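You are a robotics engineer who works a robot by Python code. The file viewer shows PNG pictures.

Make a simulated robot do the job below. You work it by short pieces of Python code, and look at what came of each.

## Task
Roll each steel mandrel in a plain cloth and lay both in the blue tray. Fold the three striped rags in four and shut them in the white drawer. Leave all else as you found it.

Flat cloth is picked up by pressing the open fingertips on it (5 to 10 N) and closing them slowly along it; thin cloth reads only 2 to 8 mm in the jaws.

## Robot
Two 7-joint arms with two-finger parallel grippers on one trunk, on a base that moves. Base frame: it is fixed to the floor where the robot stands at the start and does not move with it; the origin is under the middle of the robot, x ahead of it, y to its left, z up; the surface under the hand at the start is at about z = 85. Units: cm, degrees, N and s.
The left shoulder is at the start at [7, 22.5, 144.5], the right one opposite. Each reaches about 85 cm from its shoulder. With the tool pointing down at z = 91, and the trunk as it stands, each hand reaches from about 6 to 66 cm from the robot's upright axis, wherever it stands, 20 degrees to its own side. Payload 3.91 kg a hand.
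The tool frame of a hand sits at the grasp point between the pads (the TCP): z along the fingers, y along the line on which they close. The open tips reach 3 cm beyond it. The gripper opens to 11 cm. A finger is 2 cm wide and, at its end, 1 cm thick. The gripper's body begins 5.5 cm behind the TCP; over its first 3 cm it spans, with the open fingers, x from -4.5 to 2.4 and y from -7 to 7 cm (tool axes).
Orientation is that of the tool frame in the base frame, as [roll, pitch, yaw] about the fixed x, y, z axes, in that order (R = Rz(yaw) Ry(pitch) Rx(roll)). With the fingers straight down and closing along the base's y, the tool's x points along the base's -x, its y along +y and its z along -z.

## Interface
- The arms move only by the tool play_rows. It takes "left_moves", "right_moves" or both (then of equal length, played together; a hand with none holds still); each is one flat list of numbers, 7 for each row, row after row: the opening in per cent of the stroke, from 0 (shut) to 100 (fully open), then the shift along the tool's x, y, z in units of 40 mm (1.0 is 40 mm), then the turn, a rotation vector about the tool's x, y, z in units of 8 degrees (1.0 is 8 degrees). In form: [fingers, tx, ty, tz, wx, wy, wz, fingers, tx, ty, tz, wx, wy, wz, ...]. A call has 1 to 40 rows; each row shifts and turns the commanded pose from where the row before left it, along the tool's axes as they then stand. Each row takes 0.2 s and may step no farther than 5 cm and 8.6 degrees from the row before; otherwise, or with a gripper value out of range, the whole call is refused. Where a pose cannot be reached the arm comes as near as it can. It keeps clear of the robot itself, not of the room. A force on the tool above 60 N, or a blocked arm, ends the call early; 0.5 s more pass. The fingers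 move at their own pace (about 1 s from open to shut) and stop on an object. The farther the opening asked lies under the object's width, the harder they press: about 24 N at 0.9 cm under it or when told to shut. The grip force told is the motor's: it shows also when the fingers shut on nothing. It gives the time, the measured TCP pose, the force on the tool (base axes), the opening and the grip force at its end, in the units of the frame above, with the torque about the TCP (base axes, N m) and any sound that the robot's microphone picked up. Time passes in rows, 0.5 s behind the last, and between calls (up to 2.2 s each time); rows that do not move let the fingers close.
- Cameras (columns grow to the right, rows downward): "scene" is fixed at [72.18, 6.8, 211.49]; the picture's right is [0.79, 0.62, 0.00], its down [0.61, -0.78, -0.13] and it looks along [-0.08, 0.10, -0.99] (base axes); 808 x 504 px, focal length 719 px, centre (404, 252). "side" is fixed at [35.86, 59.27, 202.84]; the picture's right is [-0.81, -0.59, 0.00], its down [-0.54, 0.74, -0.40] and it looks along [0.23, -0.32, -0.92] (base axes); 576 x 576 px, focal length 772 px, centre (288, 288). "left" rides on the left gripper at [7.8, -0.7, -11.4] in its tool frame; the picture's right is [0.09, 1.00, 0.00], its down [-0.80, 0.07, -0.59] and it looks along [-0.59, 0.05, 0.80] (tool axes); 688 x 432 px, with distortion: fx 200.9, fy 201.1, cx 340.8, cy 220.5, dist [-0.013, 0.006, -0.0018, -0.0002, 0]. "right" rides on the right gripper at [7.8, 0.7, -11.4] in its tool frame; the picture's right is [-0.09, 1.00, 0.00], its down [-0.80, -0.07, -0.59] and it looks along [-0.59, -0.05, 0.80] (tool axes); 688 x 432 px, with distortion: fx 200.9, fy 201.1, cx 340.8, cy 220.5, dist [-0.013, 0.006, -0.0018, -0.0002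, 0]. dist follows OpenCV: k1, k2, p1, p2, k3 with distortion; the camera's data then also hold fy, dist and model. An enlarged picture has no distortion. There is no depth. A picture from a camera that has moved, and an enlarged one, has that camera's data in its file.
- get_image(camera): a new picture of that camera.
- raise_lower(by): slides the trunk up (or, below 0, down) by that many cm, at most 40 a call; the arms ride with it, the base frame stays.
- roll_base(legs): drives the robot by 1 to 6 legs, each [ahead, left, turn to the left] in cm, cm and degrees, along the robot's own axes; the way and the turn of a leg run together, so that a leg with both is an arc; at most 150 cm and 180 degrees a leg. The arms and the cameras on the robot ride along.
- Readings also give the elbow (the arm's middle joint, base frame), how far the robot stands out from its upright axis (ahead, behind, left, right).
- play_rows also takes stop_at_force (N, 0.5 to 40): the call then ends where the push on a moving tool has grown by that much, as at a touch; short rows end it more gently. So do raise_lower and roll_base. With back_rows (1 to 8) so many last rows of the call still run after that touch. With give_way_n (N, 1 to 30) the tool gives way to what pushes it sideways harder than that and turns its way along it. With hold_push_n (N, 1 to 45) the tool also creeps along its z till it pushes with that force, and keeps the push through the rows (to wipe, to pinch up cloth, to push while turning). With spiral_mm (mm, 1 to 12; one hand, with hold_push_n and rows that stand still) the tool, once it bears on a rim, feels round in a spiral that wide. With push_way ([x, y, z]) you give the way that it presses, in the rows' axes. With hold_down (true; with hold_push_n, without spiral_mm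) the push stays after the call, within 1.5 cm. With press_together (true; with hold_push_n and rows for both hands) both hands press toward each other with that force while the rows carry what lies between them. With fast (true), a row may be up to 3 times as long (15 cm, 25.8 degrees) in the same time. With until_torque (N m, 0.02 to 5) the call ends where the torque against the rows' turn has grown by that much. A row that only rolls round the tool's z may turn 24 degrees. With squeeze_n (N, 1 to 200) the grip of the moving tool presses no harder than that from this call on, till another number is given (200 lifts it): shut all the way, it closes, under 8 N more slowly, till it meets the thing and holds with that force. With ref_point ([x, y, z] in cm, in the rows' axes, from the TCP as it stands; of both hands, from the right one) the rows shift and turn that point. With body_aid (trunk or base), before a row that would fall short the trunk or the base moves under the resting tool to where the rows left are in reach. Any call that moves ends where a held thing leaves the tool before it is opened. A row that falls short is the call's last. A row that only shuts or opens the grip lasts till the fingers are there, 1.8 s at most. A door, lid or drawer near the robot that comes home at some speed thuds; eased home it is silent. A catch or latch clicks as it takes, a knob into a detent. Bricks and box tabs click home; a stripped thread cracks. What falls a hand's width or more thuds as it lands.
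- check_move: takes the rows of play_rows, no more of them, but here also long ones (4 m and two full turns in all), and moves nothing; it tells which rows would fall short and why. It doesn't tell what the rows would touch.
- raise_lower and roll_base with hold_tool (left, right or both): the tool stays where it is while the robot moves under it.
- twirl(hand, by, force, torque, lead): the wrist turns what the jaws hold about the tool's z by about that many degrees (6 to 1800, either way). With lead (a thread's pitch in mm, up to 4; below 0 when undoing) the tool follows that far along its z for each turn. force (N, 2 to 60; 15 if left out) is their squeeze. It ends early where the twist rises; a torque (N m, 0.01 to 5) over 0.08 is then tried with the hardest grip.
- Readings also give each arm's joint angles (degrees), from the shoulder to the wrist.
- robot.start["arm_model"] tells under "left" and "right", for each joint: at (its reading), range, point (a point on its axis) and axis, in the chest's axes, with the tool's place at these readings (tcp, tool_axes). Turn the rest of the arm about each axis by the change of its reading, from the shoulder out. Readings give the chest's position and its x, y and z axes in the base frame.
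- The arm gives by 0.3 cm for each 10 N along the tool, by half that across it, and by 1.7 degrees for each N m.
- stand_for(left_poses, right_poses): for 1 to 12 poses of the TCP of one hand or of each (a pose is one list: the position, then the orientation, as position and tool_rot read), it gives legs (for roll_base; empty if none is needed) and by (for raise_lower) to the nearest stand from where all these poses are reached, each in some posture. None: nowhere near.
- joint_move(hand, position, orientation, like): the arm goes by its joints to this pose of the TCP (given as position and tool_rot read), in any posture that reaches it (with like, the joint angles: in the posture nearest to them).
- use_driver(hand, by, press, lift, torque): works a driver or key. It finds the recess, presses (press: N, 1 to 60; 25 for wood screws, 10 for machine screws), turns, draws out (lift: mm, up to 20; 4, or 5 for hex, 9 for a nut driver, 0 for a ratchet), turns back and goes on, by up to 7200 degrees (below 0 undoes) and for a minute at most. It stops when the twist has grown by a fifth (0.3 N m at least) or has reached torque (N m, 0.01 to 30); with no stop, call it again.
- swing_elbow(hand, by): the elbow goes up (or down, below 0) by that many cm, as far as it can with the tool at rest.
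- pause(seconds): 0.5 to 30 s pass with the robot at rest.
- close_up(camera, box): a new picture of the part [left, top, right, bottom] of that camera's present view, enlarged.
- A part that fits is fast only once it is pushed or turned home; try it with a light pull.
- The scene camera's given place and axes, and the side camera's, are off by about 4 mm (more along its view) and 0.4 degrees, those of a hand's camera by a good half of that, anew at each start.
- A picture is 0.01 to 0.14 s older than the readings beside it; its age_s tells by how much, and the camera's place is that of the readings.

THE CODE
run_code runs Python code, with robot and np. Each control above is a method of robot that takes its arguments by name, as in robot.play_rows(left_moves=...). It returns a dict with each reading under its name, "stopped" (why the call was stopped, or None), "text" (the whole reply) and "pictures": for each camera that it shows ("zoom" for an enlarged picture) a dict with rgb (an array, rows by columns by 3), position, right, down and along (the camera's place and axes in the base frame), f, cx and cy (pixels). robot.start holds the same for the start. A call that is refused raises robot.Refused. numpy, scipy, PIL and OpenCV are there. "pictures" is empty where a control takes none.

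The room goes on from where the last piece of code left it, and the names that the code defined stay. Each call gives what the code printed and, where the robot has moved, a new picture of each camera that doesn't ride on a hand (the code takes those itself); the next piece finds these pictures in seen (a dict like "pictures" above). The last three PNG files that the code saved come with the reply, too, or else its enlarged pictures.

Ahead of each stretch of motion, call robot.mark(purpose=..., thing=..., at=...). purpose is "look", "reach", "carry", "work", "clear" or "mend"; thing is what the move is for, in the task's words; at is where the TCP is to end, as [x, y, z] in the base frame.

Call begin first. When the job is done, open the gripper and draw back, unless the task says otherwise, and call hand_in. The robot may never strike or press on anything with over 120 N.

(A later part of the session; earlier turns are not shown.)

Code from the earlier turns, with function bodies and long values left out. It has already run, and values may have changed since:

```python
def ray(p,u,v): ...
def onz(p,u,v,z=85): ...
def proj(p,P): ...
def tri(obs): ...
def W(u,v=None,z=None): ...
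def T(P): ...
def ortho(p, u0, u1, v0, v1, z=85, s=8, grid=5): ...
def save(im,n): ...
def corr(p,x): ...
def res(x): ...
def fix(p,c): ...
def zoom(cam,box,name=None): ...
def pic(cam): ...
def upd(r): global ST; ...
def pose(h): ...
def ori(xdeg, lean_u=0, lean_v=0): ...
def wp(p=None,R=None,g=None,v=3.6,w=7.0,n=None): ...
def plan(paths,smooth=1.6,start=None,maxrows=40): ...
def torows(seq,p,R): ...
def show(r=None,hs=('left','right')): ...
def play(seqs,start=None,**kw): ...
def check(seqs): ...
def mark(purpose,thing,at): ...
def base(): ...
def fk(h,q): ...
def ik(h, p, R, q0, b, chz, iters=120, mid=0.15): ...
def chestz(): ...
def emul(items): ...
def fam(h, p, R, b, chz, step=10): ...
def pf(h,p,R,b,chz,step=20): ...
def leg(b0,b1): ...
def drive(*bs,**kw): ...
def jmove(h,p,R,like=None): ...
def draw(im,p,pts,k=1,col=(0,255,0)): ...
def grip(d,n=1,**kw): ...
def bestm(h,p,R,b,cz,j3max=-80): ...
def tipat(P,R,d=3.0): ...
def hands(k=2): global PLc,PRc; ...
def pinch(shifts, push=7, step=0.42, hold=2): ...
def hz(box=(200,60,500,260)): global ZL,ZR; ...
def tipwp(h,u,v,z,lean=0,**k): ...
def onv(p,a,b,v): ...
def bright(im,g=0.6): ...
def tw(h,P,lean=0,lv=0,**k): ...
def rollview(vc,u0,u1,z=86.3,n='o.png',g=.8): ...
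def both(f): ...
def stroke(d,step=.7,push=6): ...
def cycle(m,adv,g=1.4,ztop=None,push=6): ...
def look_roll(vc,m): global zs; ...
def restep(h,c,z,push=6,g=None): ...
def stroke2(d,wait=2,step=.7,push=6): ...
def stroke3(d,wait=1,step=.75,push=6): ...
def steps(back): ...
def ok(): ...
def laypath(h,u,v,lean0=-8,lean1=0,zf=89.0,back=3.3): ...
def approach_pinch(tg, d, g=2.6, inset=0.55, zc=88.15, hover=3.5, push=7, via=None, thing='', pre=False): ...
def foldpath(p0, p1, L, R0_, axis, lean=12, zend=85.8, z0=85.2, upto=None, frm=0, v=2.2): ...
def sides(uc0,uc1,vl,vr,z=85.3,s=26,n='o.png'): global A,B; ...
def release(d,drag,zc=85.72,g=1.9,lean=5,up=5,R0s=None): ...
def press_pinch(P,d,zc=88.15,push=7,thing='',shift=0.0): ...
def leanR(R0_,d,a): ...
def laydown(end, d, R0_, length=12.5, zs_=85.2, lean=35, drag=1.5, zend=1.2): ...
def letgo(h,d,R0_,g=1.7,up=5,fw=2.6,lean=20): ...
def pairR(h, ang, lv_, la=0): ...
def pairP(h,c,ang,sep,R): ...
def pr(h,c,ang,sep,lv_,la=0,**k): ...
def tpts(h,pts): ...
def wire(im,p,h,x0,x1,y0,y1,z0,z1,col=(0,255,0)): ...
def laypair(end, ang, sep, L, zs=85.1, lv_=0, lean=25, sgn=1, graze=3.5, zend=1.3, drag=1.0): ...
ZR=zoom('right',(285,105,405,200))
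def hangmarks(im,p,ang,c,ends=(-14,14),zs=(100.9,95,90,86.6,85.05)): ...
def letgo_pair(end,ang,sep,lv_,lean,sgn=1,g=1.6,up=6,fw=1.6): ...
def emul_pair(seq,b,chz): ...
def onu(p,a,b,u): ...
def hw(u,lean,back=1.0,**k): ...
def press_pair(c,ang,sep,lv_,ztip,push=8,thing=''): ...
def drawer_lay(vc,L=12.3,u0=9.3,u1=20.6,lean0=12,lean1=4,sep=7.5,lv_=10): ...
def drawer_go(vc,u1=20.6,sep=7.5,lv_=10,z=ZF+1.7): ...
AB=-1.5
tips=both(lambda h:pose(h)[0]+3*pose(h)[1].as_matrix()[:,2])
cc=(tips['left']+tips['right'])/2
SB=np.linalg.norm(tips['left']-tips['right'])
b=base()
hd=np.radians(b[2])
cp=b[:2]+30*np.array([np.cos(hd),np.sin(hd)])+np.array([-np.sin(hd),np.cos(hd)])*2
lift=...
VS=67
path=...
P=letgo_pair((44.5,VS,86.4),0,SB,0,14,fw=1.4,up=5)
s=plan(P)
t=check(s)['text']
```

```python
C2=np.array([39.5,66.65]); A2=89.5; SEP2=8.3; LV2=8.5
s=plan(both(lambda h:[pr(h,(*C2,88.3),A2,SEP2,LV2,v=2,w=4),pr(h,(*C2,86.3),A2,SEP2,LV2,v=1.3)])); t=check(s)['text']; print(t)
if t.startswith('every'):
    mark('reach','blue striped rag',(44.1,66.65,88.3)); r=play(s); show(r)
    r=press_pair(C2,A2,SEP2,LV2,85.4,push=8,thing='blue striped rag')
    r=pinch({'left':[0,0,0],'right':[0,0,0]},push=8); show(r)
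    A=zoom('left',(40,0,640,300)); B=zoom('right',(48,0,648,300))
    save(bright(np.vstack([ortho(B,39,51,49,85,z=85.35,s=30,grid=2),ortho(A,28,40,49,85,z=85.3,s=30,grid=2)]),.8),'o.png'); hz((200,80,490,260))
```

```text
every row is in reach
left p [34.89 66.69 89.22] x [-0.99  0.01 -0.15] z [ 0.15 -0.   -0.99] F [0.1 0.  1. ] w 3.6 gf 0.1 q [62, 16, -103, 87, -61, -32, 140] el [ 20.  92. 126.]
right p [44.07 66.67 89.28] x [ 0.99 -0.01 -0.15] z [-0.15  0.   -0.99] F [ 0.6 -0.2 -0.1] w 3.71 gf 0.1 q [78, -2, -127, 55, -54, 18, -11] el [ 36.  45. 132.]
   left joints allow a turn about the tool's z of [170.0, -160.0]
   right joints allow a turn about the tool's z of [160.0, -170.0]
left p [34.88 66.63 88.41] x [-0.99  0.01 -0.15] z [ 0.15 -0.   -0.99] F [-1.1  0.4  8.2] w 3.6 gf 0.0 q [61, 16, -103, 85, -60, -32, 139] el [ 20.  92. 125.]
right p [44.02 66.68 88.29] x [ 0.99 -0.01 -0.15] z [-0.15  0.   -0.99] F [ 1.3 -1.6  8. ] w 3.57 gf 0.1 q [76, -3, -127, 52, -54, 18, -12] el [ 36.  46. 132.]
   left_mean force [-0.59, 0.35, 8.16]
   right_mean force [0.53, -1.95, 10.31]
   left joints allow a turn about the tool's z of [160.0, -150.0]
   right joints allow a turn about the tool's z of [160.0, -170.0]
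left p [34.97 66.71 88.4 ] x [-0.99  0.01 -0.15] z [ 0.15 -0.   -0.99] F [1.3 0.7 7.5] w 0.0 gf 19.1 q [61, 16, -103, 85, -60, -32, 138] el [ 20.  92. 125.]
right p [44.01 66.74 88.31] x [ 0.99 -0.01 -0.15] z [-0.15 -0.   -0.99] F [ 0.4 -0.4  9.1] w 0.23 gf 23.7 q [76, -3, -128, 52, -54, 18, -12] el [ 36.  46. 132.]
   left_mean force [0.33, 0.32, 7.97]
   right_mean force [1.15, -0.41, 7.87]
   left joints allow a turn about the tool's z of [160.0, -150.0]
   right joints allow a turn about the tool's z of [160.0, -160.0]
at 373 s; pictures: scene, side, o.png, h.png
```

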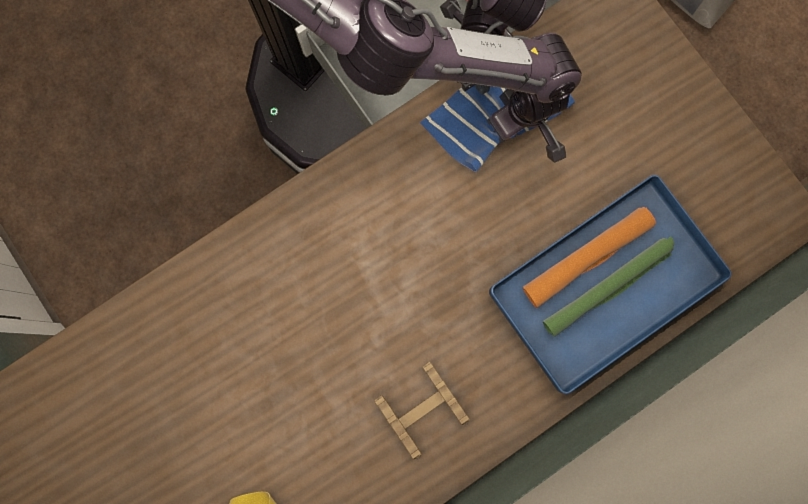

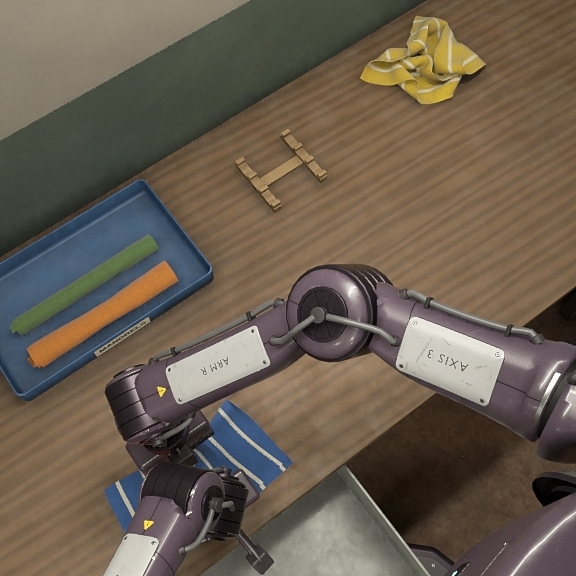

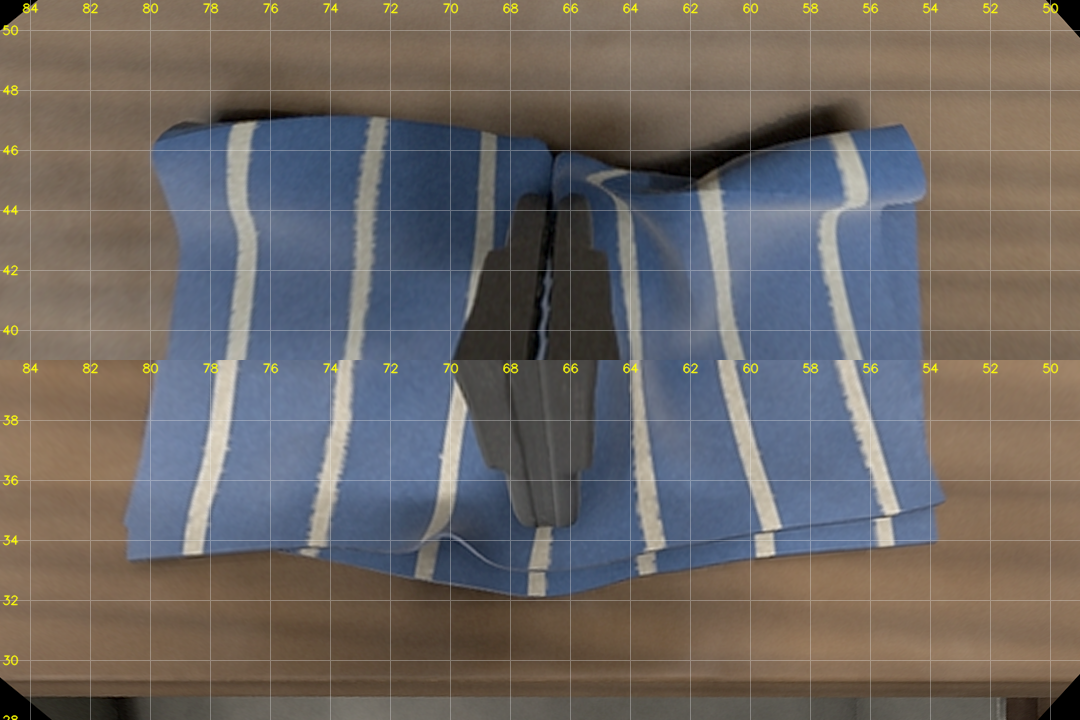

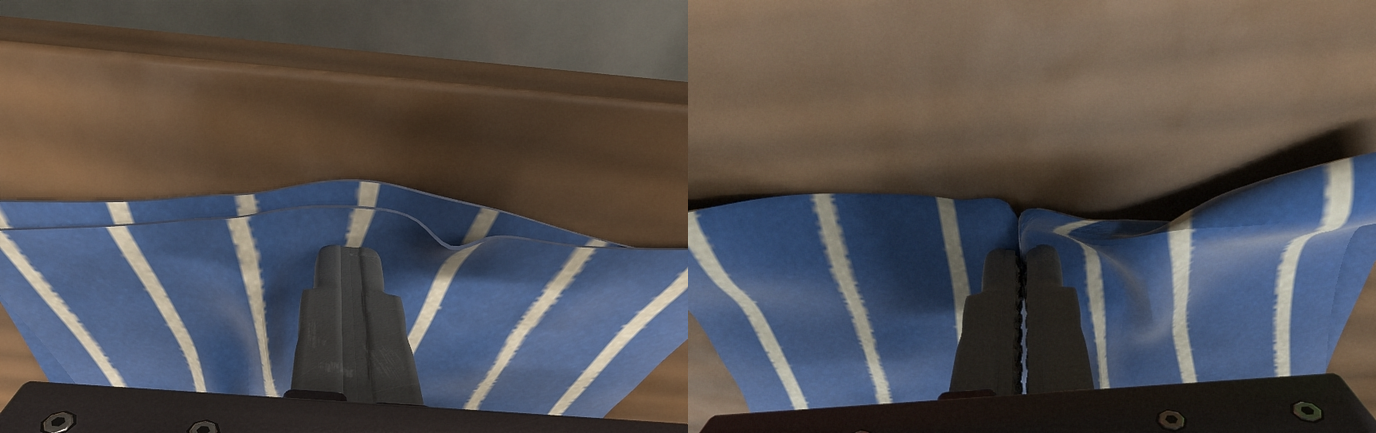

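```python
h='left'; w0=pr(h,(*C2,86.7),A2,SEP2-.3,LV2+.5); w1=pr(h,(*C2,85.4),A2,SEP2-.3,LV2+.5)
mark('mend','blue striped rag',w1['p'])
r=play(plan({h:[wp(w0['p'],w0['R'],n=2),wp(g=4.4,n=4)]},smooth=.5)); show(r,[h])
ZL=zoom('left',(200,80,490,260)); a=ZL['rgb']
r=play(plan({h:[wp(w1['p'],w1['R'],n=3),wp(n=3)]},smooth=.01),hold_push_n=9); show(r,[h])
r=pinch({h:[0,0,0]},push=9); show(r)
ZL=zoom('left',(200,80,490,260)); save(np.hstack([a,ZL['rgb']]),'h.png')
A=zoom('left',(40,0,640,300)); B=zoom('right',(48,0,648,300))
save(bright(np.vstack([ortho(B,39,51,49,85,z=85.35,s=30,grid=2),ortho(A,28,40,49,85,z=85.3,s=30,grid=2)]),.8),'o.png')
```

```text
left p [34.97 66.68 89.42] x [-0.99  0.   -0.16] z [ 0.16 -0.   -0.99] F [-0.1 -0.7  0. ] w 4.44 gf 0.2 q [62, 17, -102, 87, -61, -33, 140] el [ 20.  92. 126.]
   left_mean force [-0.44, -0.72, 0.34]
   right_mean force [0.28, -0.58, 8.85]
   left joints allow a turn about the tool's z of [160.0, -150.0]
left p [35.06 66.69 88.42] x [-0.99  0.01 -0.16] z [ 0.16 -0.   -0.99] F [-0.2  1.8  9.1] w 4.44 gf 0.0 q [61, 16, -103, 85, -60, -33, 138] el [ 20.  92. 125.]
   left_mean force [0.24, 1.77, 10.47]
   right_mean force [0.75, -0.76, 8.87]
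   left joints allow a turn about the tool's z of [160.0, -150.0]
left p [35.15 66.58 88.5 ] x [-0.99  0.01 -0.16] z [ 0.16  0.   -0.99] F [ 1.2  1.3 10. ] w 0.38 gf 24.1 q [61, 16, -102, 85, -60, -34, 138] el [ 20.  92. 125.]
right p [44.01 66.74 88.31] x [ 0.99 -0.01 -0.15] z [-0.15  0.   -0.99] F [ 0.5 -0.4  8.5] w 0.23 gf 24.2 q [76, -3, -128, 52, -54, 18, -12] el [ 36.  46. 132.]
   left_mean force [0.4, 0.39, 9.29]
   right_mean force [0.64, -0.52, 8.46]
   left joints allow a turn about the tool's z of [160.0, -150.0]
at 382 s; pictures: scene, side, h.png, o.png
```

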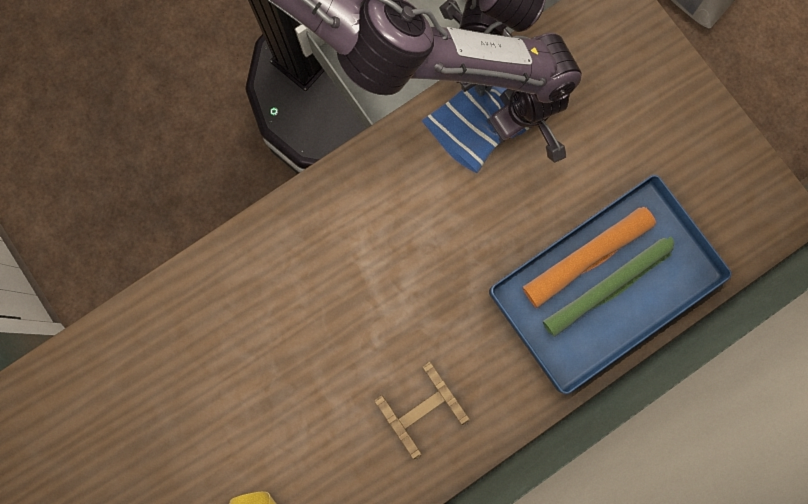

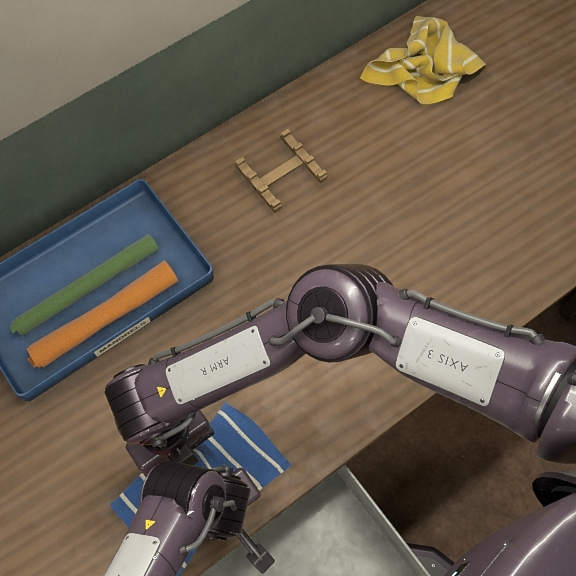

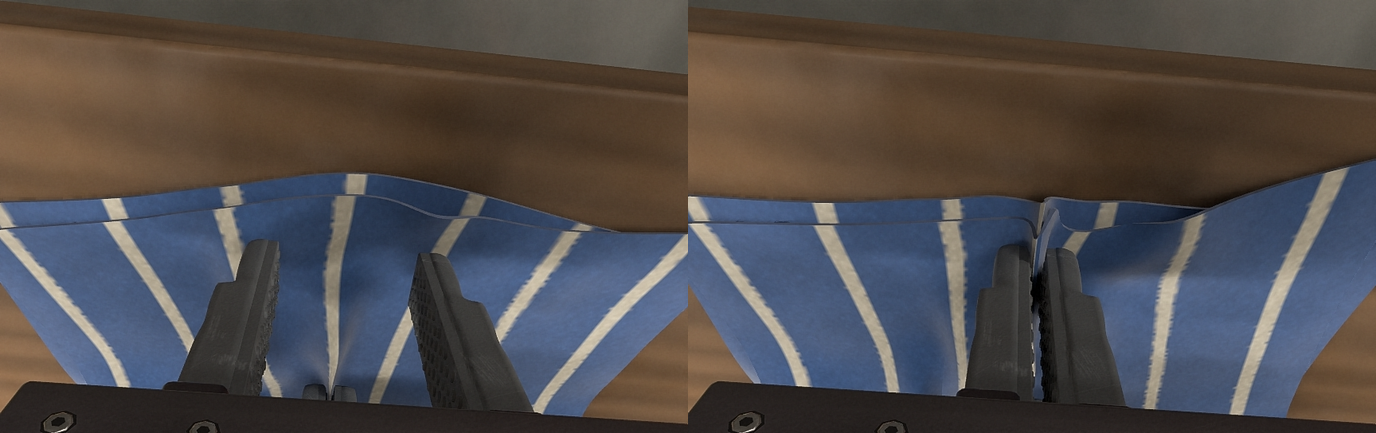

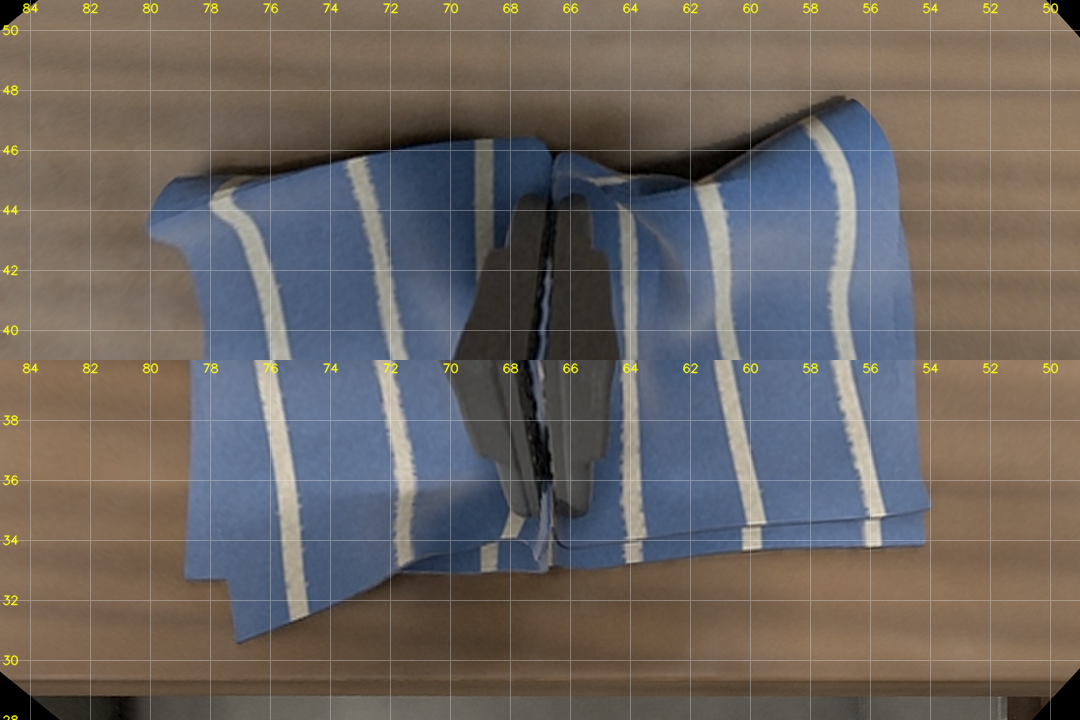

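```python
tips=both(lambda h:pose(h)[0]+3*pose(h)[1].as_matrix()[:,2]); cc=(tips['left']+tips['right'])/2; SEPn=np.linalg.norm(tips['left']-tips['right']); print(cc,SEPn)
lift=both(lambda h:[pr(h,(cc[0],cc[1],87),A2,SEPn,9,v=.8),pr(h,(cc[0]-.5,cc[1],97),A2-4,SEPn,9,v=2),pr(h,(cc[0]-3,cc[1]+.5,100),A2-25,SEPn,9,v=2.2),pr(h,(24,70,99),4,SEPn,9,v=3,w=6.5)])
s=plan(lift); t=check(s)['text']; print(len(s['left']),t)
if t.startswith('every'):
    mark('carry','blue striped rag',(14,66,77.3)); r=play(s); show(r)
    hz((250,60,440,240))
```

```text
[39.59822188 66.66598153 85.44202747] 7.920952800686465
21 every row is in reach
left p [ 23.71  74.48 101.73] x [-0.07  0.98 -0.16] z [ 0.   -0.16 -0.99] F [ 0.3 -3.6  0.5] w 0.35 gf 24.0 q [82, 46, -108, 126, -65, -14, 65] el [ 13. 104. 136.]
right p [ 24.31  65.57 101.68] x [ 0.07 -0.98 -0.16] z [-0.01  0.16 -0.99] F [2.  2.8 0.9] w 0.2 gf 24.2 q [77, 16, -103, 116, -71, -22, 108] el [ 38.  37. 133.]
   left joints allow a turn about the tool's z of [170.0, -110.0]
   right joints allow a turn about the tool's z of [70.0, -170.0]
at 387 s; pictures: scene, side, h.png
```

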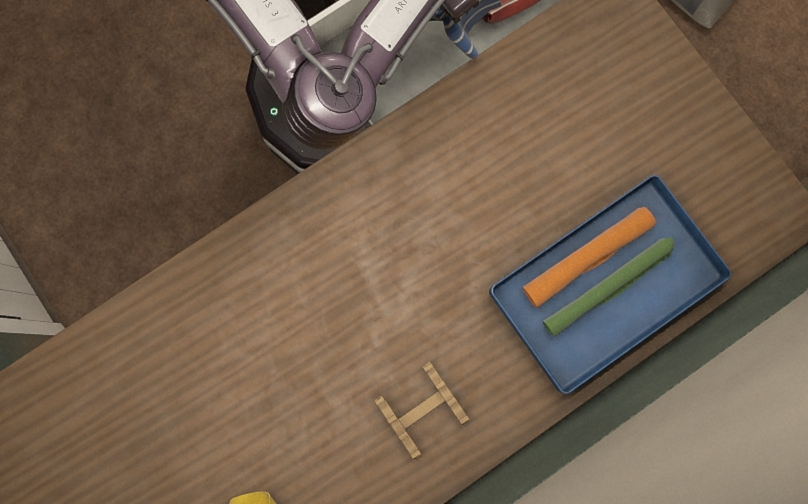

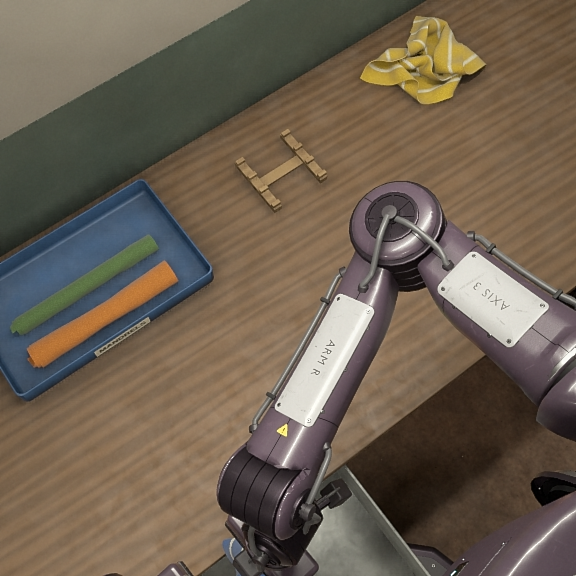

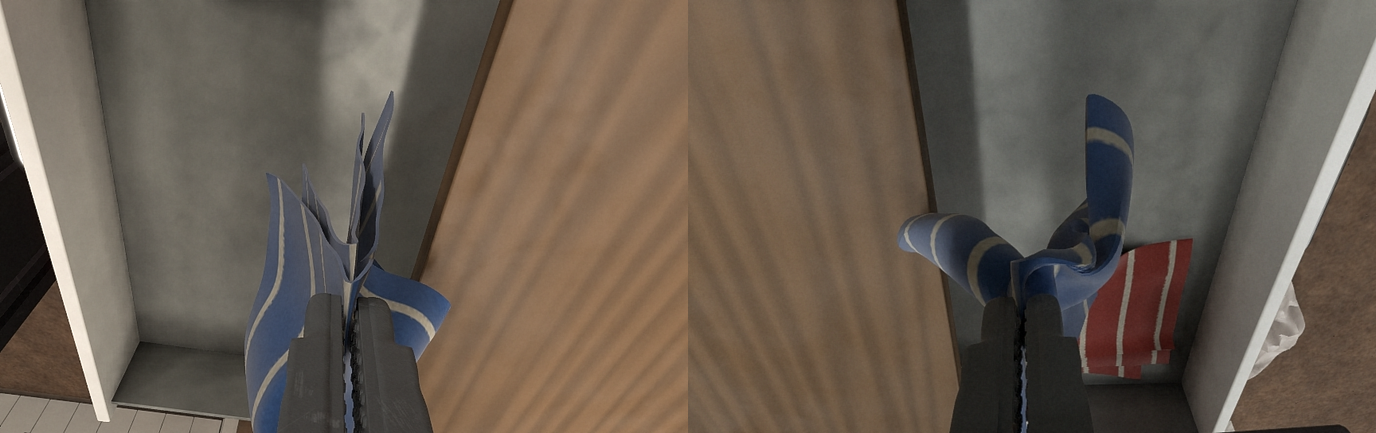

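```python
for z in (86.5,87.5):
    print(z,'L',[T(onz(ZL,*px,z)).round(1) for px in ((392,92),(362,113),(305,165),(268,175))],'R',[T(onz(ZR,*px,z)).round(1) for px in ((412,97),(210,240))])
VC=70.0
def P_(pts,vc,sep,lv_=9,ang=0): return both(lambda h:[pr(h,(p[0],vc,p[1]),ang,sep,lv_,la,v=v) for p,la,v in pts])
first=[((22.3,92),-2,2.4),((24,88),-14,1.8),((26.3,85.9),-22,1.4),((24.3,84.5),-22,1.2),((21.0,83.0),-22,1.3)]
second=[((17,79),-14,1.5),((14.6,75.4),-4,1.3),((14.0,74.5),-2,.8)]
s=plan(P_(first+second,VC,SEPn)); print(len(s['left']),check(s)['text'])
s=plan(P_(first,VC,SEPn)); t=check(s)['text']; print(len(s['left']),t)
if t.startswith('every'):
    r=play(s); show(r); hz((200,40,490,240))
```

```text
86.5 L [array([25.1, 77.8, 86.5]), array([24. , 76.7, 86.5]), array([21.6, 73.9, 86.5]), array([19.8, 73.1, 86.5])] R [array([20.2, 62.6, 86.5]), array([31.1, 69.6, 86.5])]
87.5 L [array([25. , 78.1, 87.5]), array([23.9, 77. , 87.5]), array([21.6, 74.3, 87.5]), array([19.9, 73.5, 87.5])] R [array([20.4, 62.3, 87.5]), array([30.8, 69. , 87.5])]
22 every row is in reach
14 every row is in reach
left p [19.86 74.4  85.7 ] x [ 0.06  0.99 -0.15] z [ 0.37 -0.16 -0.92] F [ 0.8 -3.2  1.9] w 0.35 gf 23.9 q [53, 50, -125, 114, 0, -43, 8] el [  7. 104. 126.]
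right p [19.9  65.48 85.77] x [ 0.06 -0.99 -0.15] z [ 0.37  0.16 -0.92] F [2.6 5.5 1.8] w 0.2 gf 24.0 q [58, -1, -126, 96, -57, -59, 109] el [ 32.  44. 123.]
   left joints allow a turn about the tool's z of [170.0, -160.0]
   right joints allow a turn about the tool's z of [160.0, -60.0]
at 391 s; pictures: scene, side, h.png
```

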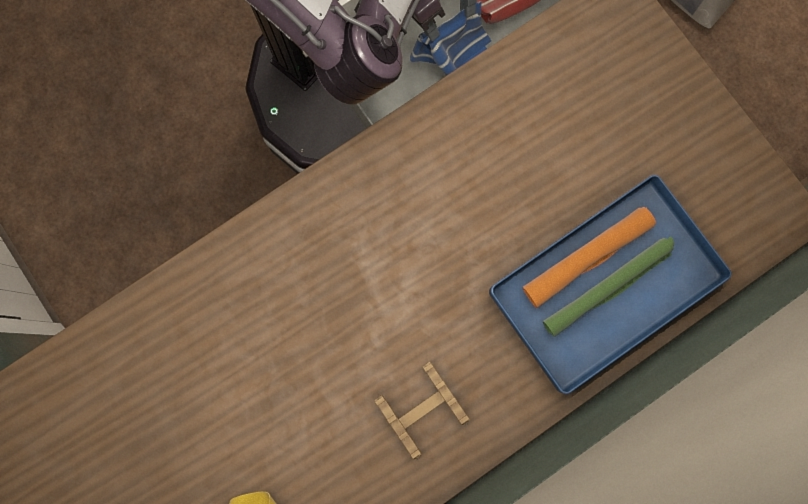

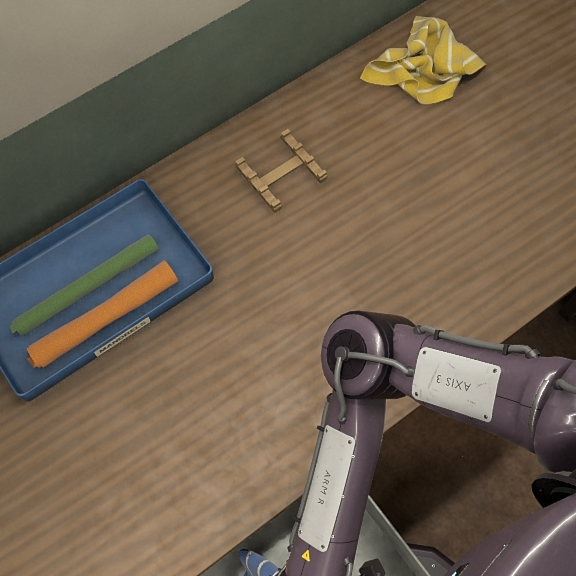

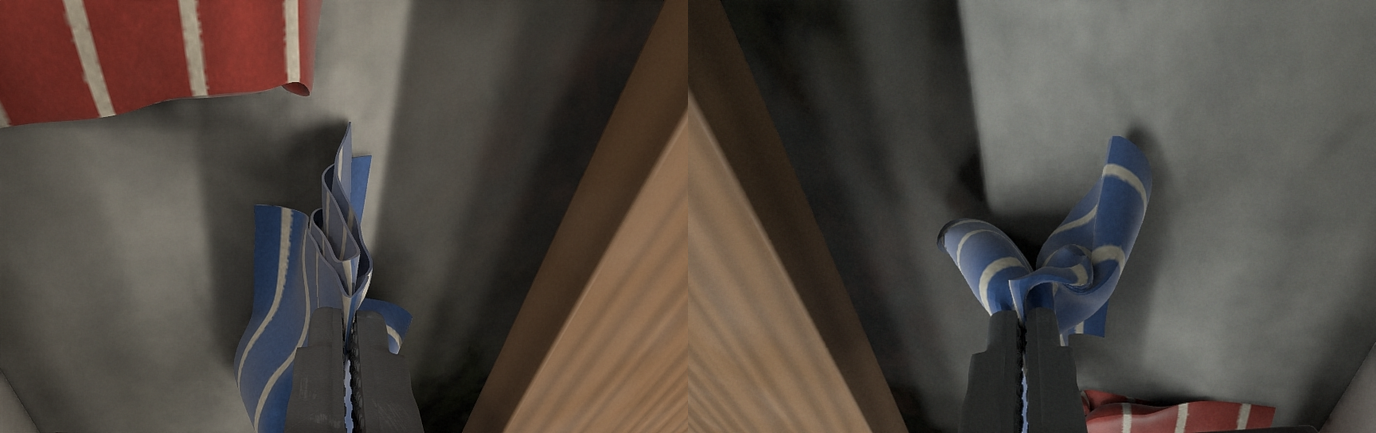

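```python
ZL=zoom('left',(270,90,410,220)); ZR=zoom('right',(280,90,420,220)); save(bright(np.hstack([ZL['rgb'],ZR['rgb']]),.65),'h.png')
S=zoom('scene',(395,0,525,85)); save(bright(S['rgb'],.7),'z.png')
save(bright(np.hstack([ortho(ZL,12,32,58,82,z=72.8,s=25,grid=2),ortho(ZR,12,32,58,82,z=72.8,s=25,grid=2)]),.65),'o.png')
```

```text
at 391 s; pictures: h.png, z.png, o.png
```

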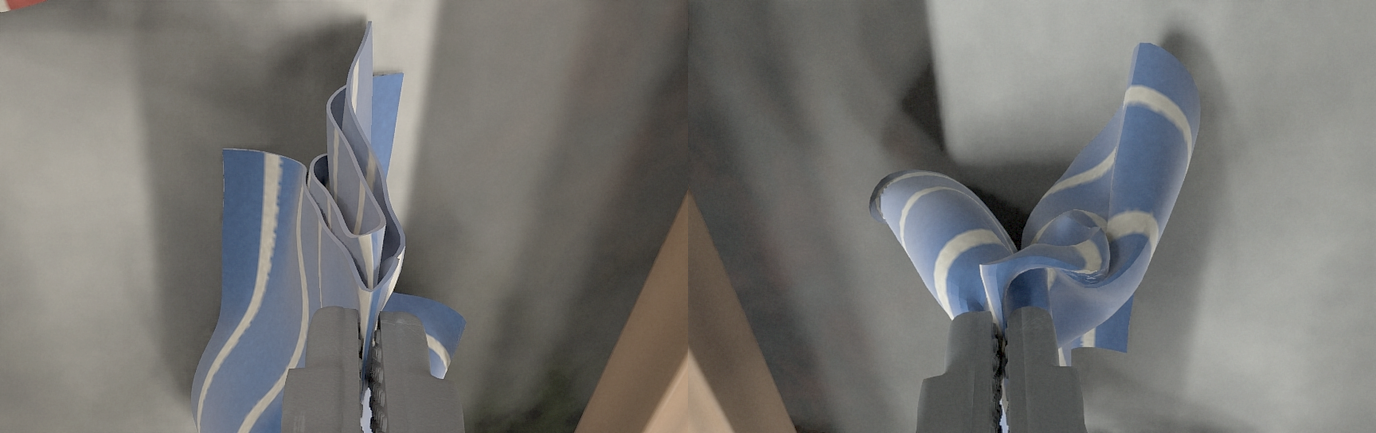

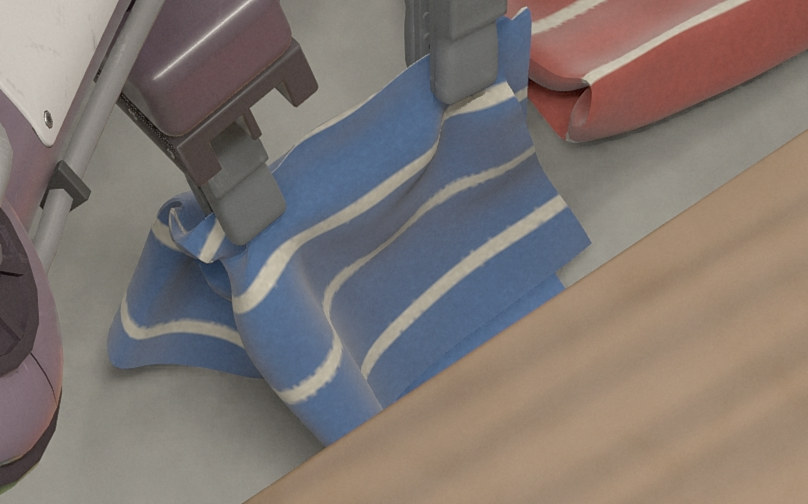

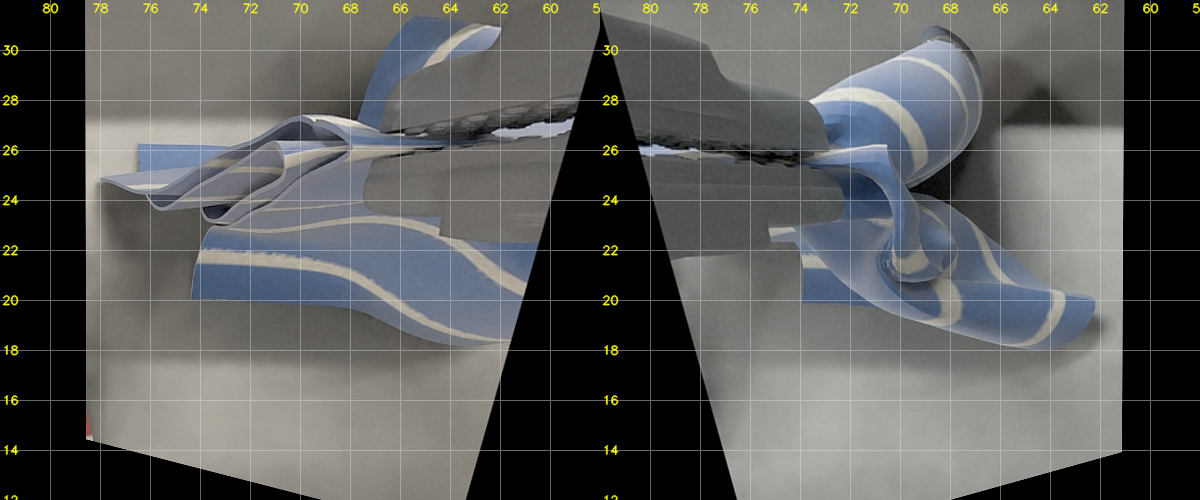

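```python
P=P_([((21.5,81.3),-8,.8),((21.0,78),0,.9),((20.8,74.2),0,.9)],VC,SEPn)
s=plan(P); t=check(s)['text']; print(len(s['left']),t)
if t.startswith('every'):
    mark('mend','blue striped rag',P['right'][-1]['p']); r=play(s); show(r)
    A=zoom('left',(40,0,640,300)); B=zoom('right',(48,0,648,300)); save(bright(np.hstack([A['rgb'],B['rgb']]),.65),'h.png')
    save(bright(np.hstack([ortho(A,3,39,68,84,z=72.9,s=24,grid=2),ortho(B,3,39,56,72,z=72.9,s=24,grid=2)]),.65),'o.png')
```

```text
12 every row is in reach
left p [20.8  74.49 77.24] x [-0.    0.99 -0.16] z [ 0.   -0.16 -0.99] F [ 0.1 -4.1  0.8] w 0.35 gf 24.2 q [49, 35, -113, 88, -34, -24, 29] el [ 11.  99. 122.]
right p [20.74 65.59 77.16] x [-0.   -0.99 -0.15] z [ 0.    0.15 -0.99] F [0.8 1.9 2.4] w 0.2 gf 24.2 q [54, 4, -126, 79, -35, -28, 86] el [ 32.  41. 121.]
   left joints allow a turn about the tool's z of [170.0, -160.0]
   right joints allow a turn about the tool's z of [160.0, -170.0]
at 394 s; pictures: scene, side, h.png, o.png
```

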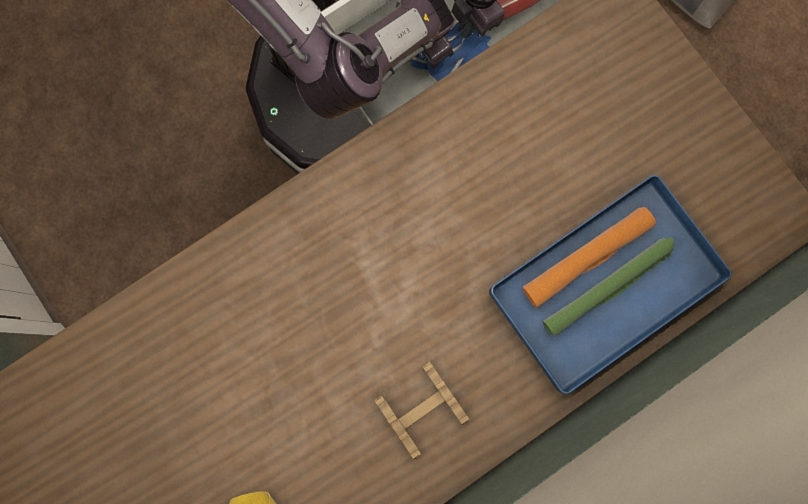

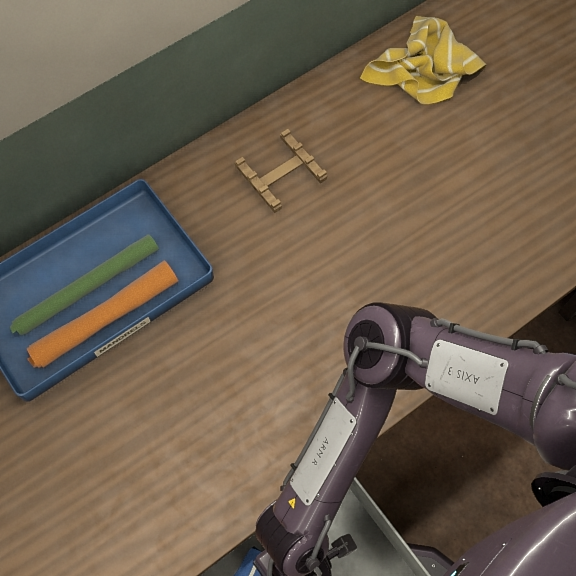

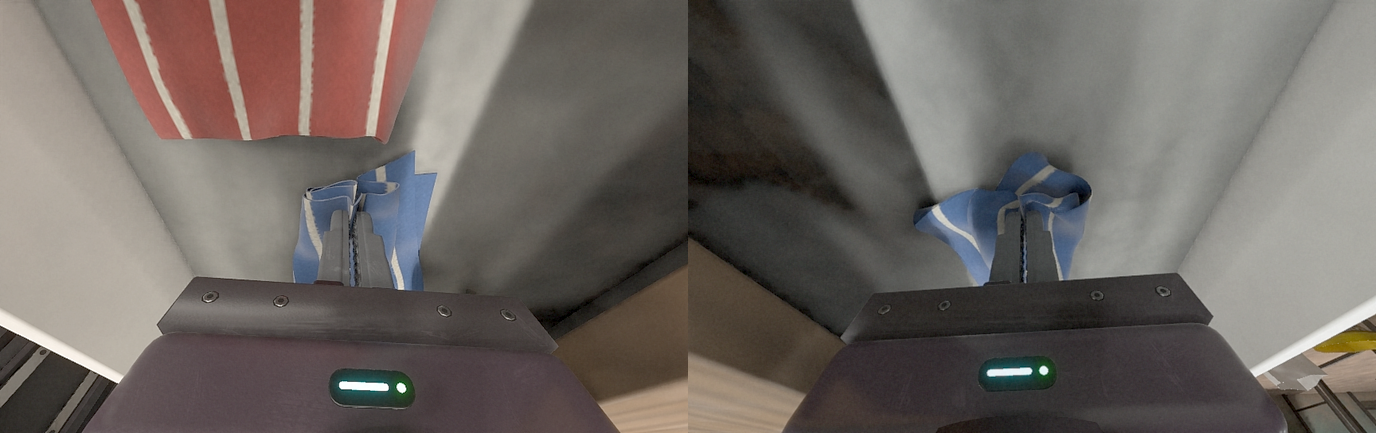

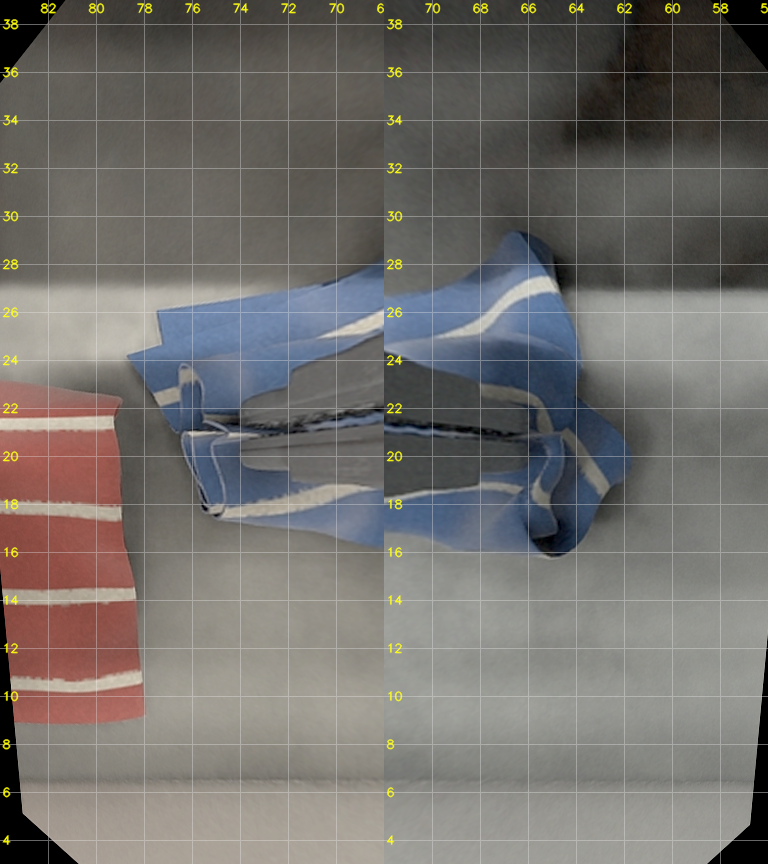

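```python
P=P_([((20,84),0,2.0),((19,96.5),0,2.6)],VC,SEPn)
s=plan(P); t=check(s)['text']; print(len(s['left']),t)
if t.startswith('every'):
    mark('mend','blue striped rag',P['right'][-1]['p']); r=play(s); show(r); hz((230,60,460,240))
UC=14.2
side=[((UC,40,96.5),-90,0),((UC,40,90),-90,6),((UC,50,88),-90,10),((UC,58,82),-90,16),((UC,61.5,74.6),-90,20)]
for bb in ((-10,72,-40),(-14,66,-30),(-12,75,-50),(-6,72,-55),(-16,60,-25),(-8,66,-45)):
    hd=np.radians(bb[2]); cp=np.array(bb[:2])+26*np.array([np.cos(hd),np.sin(hd)])
    seq=[((*cp,96.5),bb[2]-15,SEPn,9,0)]+[(p,a,SEPn,9,la) for p,a,la in [(p,a,-la) for p,a,la in side]]
    print(bb,emul_pair(seq,bb,chestz())[:260])
```

```text
12 every row is in reach
left p [19.08 74.38 99.45] x [ 0.    0.99 -0.15] z [-0.   -0.15 -0.99] F [ 0.  -2.5 -0.7] w 0.35 gf 23.5 q [69, 50, -103, 130, -67, -24, 59] el [ 10. 105. 132.]
right p [19.11 65.49 99.41] x [ 0.01 -0.99 -0.15] z [ 0.    0.15 -0.99] F [-0.7  1.  -1.9] w 0.2 gf 24.5 q [72, 10, -107, 117, -72, -29, 118] el [ 37.  39. 130.]
   left joints allow a turn about the tool's z of [160.0, -110.0]
   right joints allow a turn about the tool's z of [60.0, -160.0]
(-10, 72, -40) every row is in reach
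(-14, 66, -30) right hand would fall short: row 6 (row 6: the arm would meet the robot's body; short by 4.9 cm and 2.0 degrees; another posture of the arm reaches the last pose; with body_aid the robot looks for a place from which the rows are in reach)
(-12, 75, -50) right hand would fall short: row 6 (row 6: the arm would meet the robot's body; short by 0.9 cm and 0.0 degrees; another posture of the arm reaches the last pose; with body_aid the robot looks for a place from which the rows are in reach)
(-6, 72, -55) right hand would fall short: row 6 (row 6: the arm would meet the robot's body; short by 0.8 cm and 0.0 degrees; another posture of the arm reaches the last pose; with body_aid the robot looks for a place from which the rows are in reach)
(-16, 60, -25) right hand would fall short: row 5, 6 (row 5: the arm would meet the robot's body; short by 2.3 cm and 1.0 degrees; the last pose is in reach with the trunk moved by -10.0 cm; with body_aid the robot looks for a place from which the rows are in reach)
(-8, 66, -45) right hand would fall short: row 5 (row 5: the arm would meet the robot's body; short by 0.7 cm and 0.0 degrees; another posture of the arm reaches the last pose; with body_aid the robot looks for a place from which the rows are in reach)
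at 398 s; pictures: scene, side, h.png
```

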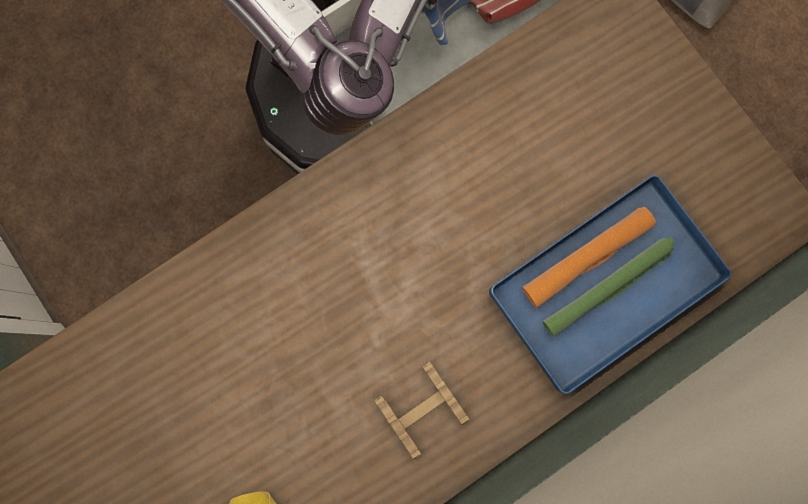

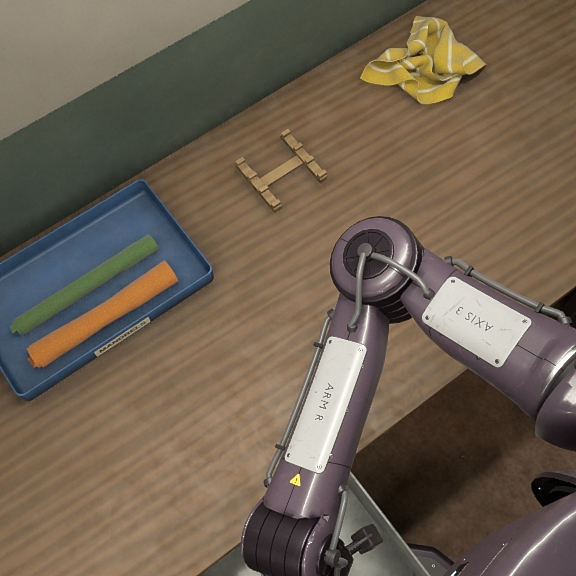

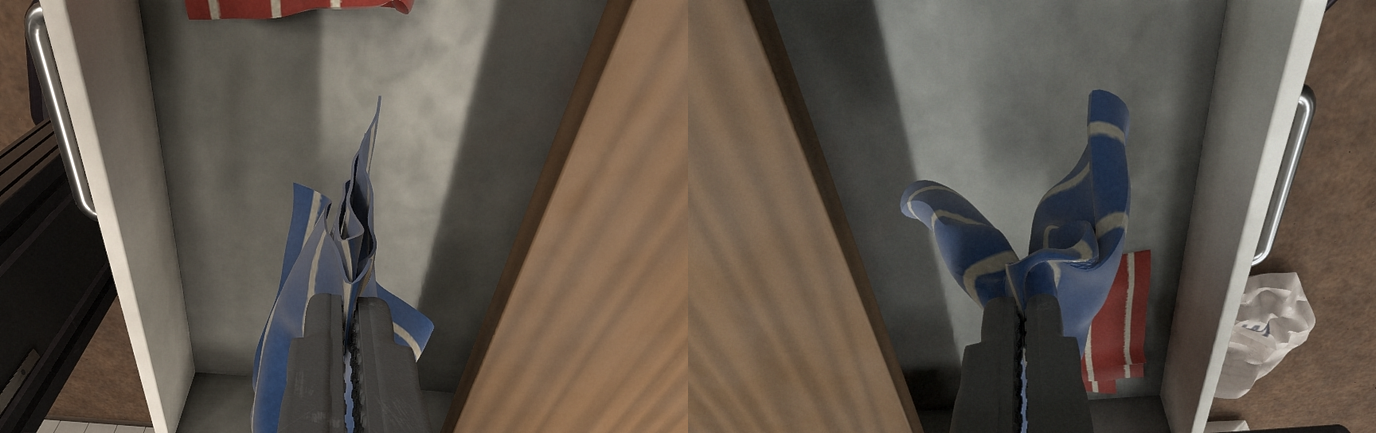

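```python
mark('mend','blue striped rag',(10,62,77.4))
drive((-10,72,-40)); show()
def S_(pts,sep,lv_=8.5): return both(lambda h:[pr(h,p,a,sep,lv_,-la,v=v) for p,a,la,v in pts])
first=[((UC,47,96.6),-80,0,3),((UC,39.5,95.5),-90,0,2.4),((UC,39.5,89.8),-90,5,2),((UC,49.5,88),-90,10,1.9),((UC,54.5,85),-90,13,1.7)]
second=[((UC,58.5,81),-90,16,1.5),((UC,61,76),-90,20,1.4),((UC,61.8,74.6),-90,20,.8)]
s=plan(S_(first+second,SEPn)); t=check(s)['text']; print(len(s['left']),t)
if t.startswith('every'):
    r=play(plan(S_(first,SEPn))); show(r)
    A=zoom('left',(100,0,600,280)); B=zoom('right',(88,0,588,280)); save(bright(np.hstack([A['rgb'],B['rgb']]),.65),'h.png')
```

```text
base [-10.14  72.25 -40.1 ] stands out [43.0, 26.0, 51.0, 33.0] None
left p [18.45 64.3  99.42] x [ 0.81  0.56 -0.15] z [-0.12 -0.08 -0.99] F [-1.7 -1.8  1. ] w 0.35 gf 24.0 q [69, 50, -103, 130, -67, -24, 59] el [ 39.  89. 132.]
right p [11.11 59.24 99.43] x [-0.81 -0.57 -0.15] z [ 0.13  0.09 -0.99] F [ 1.9 -1.8 -0.1] w 0.23 gf 24.4 q [72, 10, -107, 117, -72, -29, 118] el [ -0.  30. 130.]
33 every row is in reach
left p [18.61 55.15 87.89] x [ 0.99 -0.03 -0.14] z [-0.15 -0.22 -0.96] F [-1.3 -1.2  1.9] w 0.35 gf 24.2 q [64, 34, -114, 103, -40, -24, 7] el [ 37.  82. 128.]
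right p [ 9.86 55.11 87.91] x [-0.99 -0.04 -0.14] z [ 0.15 -0.22 -0.96] F [ 1.3 -0.9  0.5] w 0.2 gf 24.1 q [55, 6, -113, 98, -75, -53, 145] el [ -2.  34. 122.]
   left joints allow a turn about the tool's z of [160.0, -150.0]
   right joints allow a turn about the tool's z of [150.0, -160.0]
at 407 s; pictures: scene, side, h.png
```

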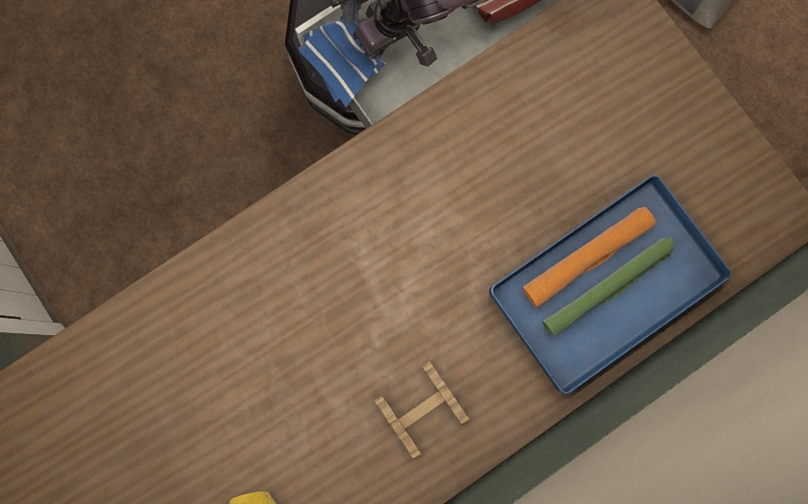

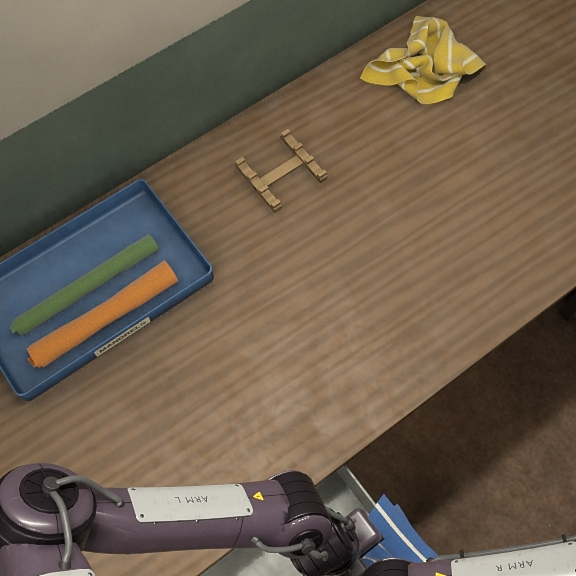

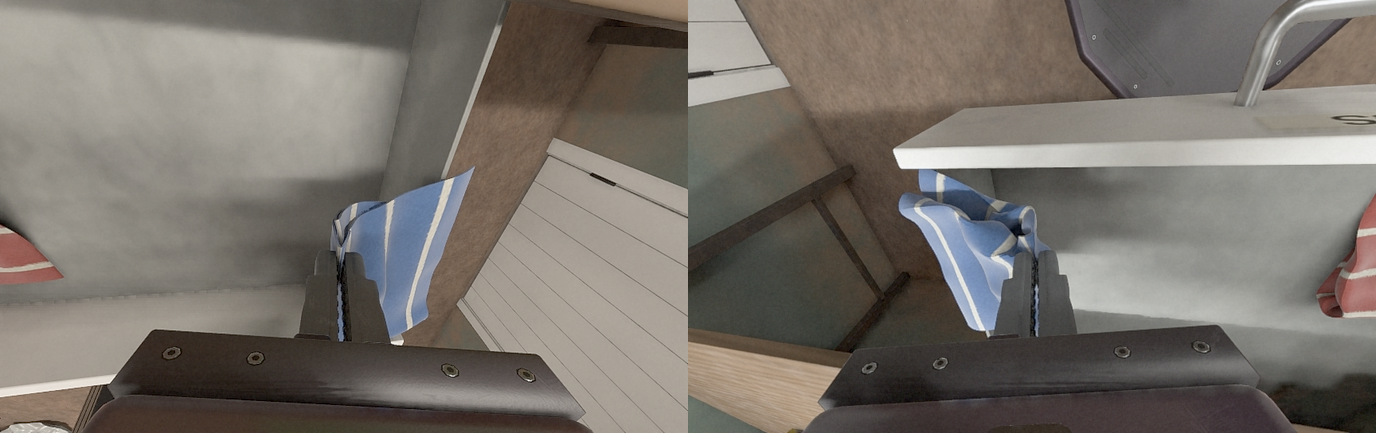

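```python
UC=15.2
second=[((UC,58.5,81.3),-90,16,1.5),((UC,61.2,76.2),-90,20,1.4),((UC,62.3,74.7),-90,21,.8)]
s=plan(S_(second,SEPn)); t=check(s)['text']; print(len(s['left']),t)
if t.startswith('every'):
    mark('carry','blue striped rag',S_(second,SEPn)['right'][-1]['p']); r=play(s); show(r)
    A=zoom('left',(100,0,600,280)); B=zoom('right',(88,0,588,280)); save(bright(np.hstack([A['rgb'],B['rgb']]),.65),'h.png')
    S=zoom('scene',(295,0,455,110)); save(bright(S['rgb'],.7),'z.png')
```

```text
13 every row is in reach
left p [19.56 63.31 77.39] x [ 0.99 -0.06 -0.14] z [-0.15 -0.36 -0.92] F [-1.3  0.3  1.4] w 0.32 gf 24.1 q [48, 42, -122, 92, -8, -19, -19] el [ 35.  88. 123.]
right p [10.79 63.43 77.36] x [-0.99 -0.05 -0.14] z [ 0.15 -0.35 -0.92] F [0.9 0.8 0.6] w 0.2 gf 23.4 q [28, -3, -106, 67, -42, -74, 102] el [ -7.  45. 113.]
   left joints allow a turn about the tool's z of [160.0, -150.0]
   right joints allow a turn about the tool's z of [150.0, -30.0]
at 412 s; pictures: scene, side, h.png, z.png
```

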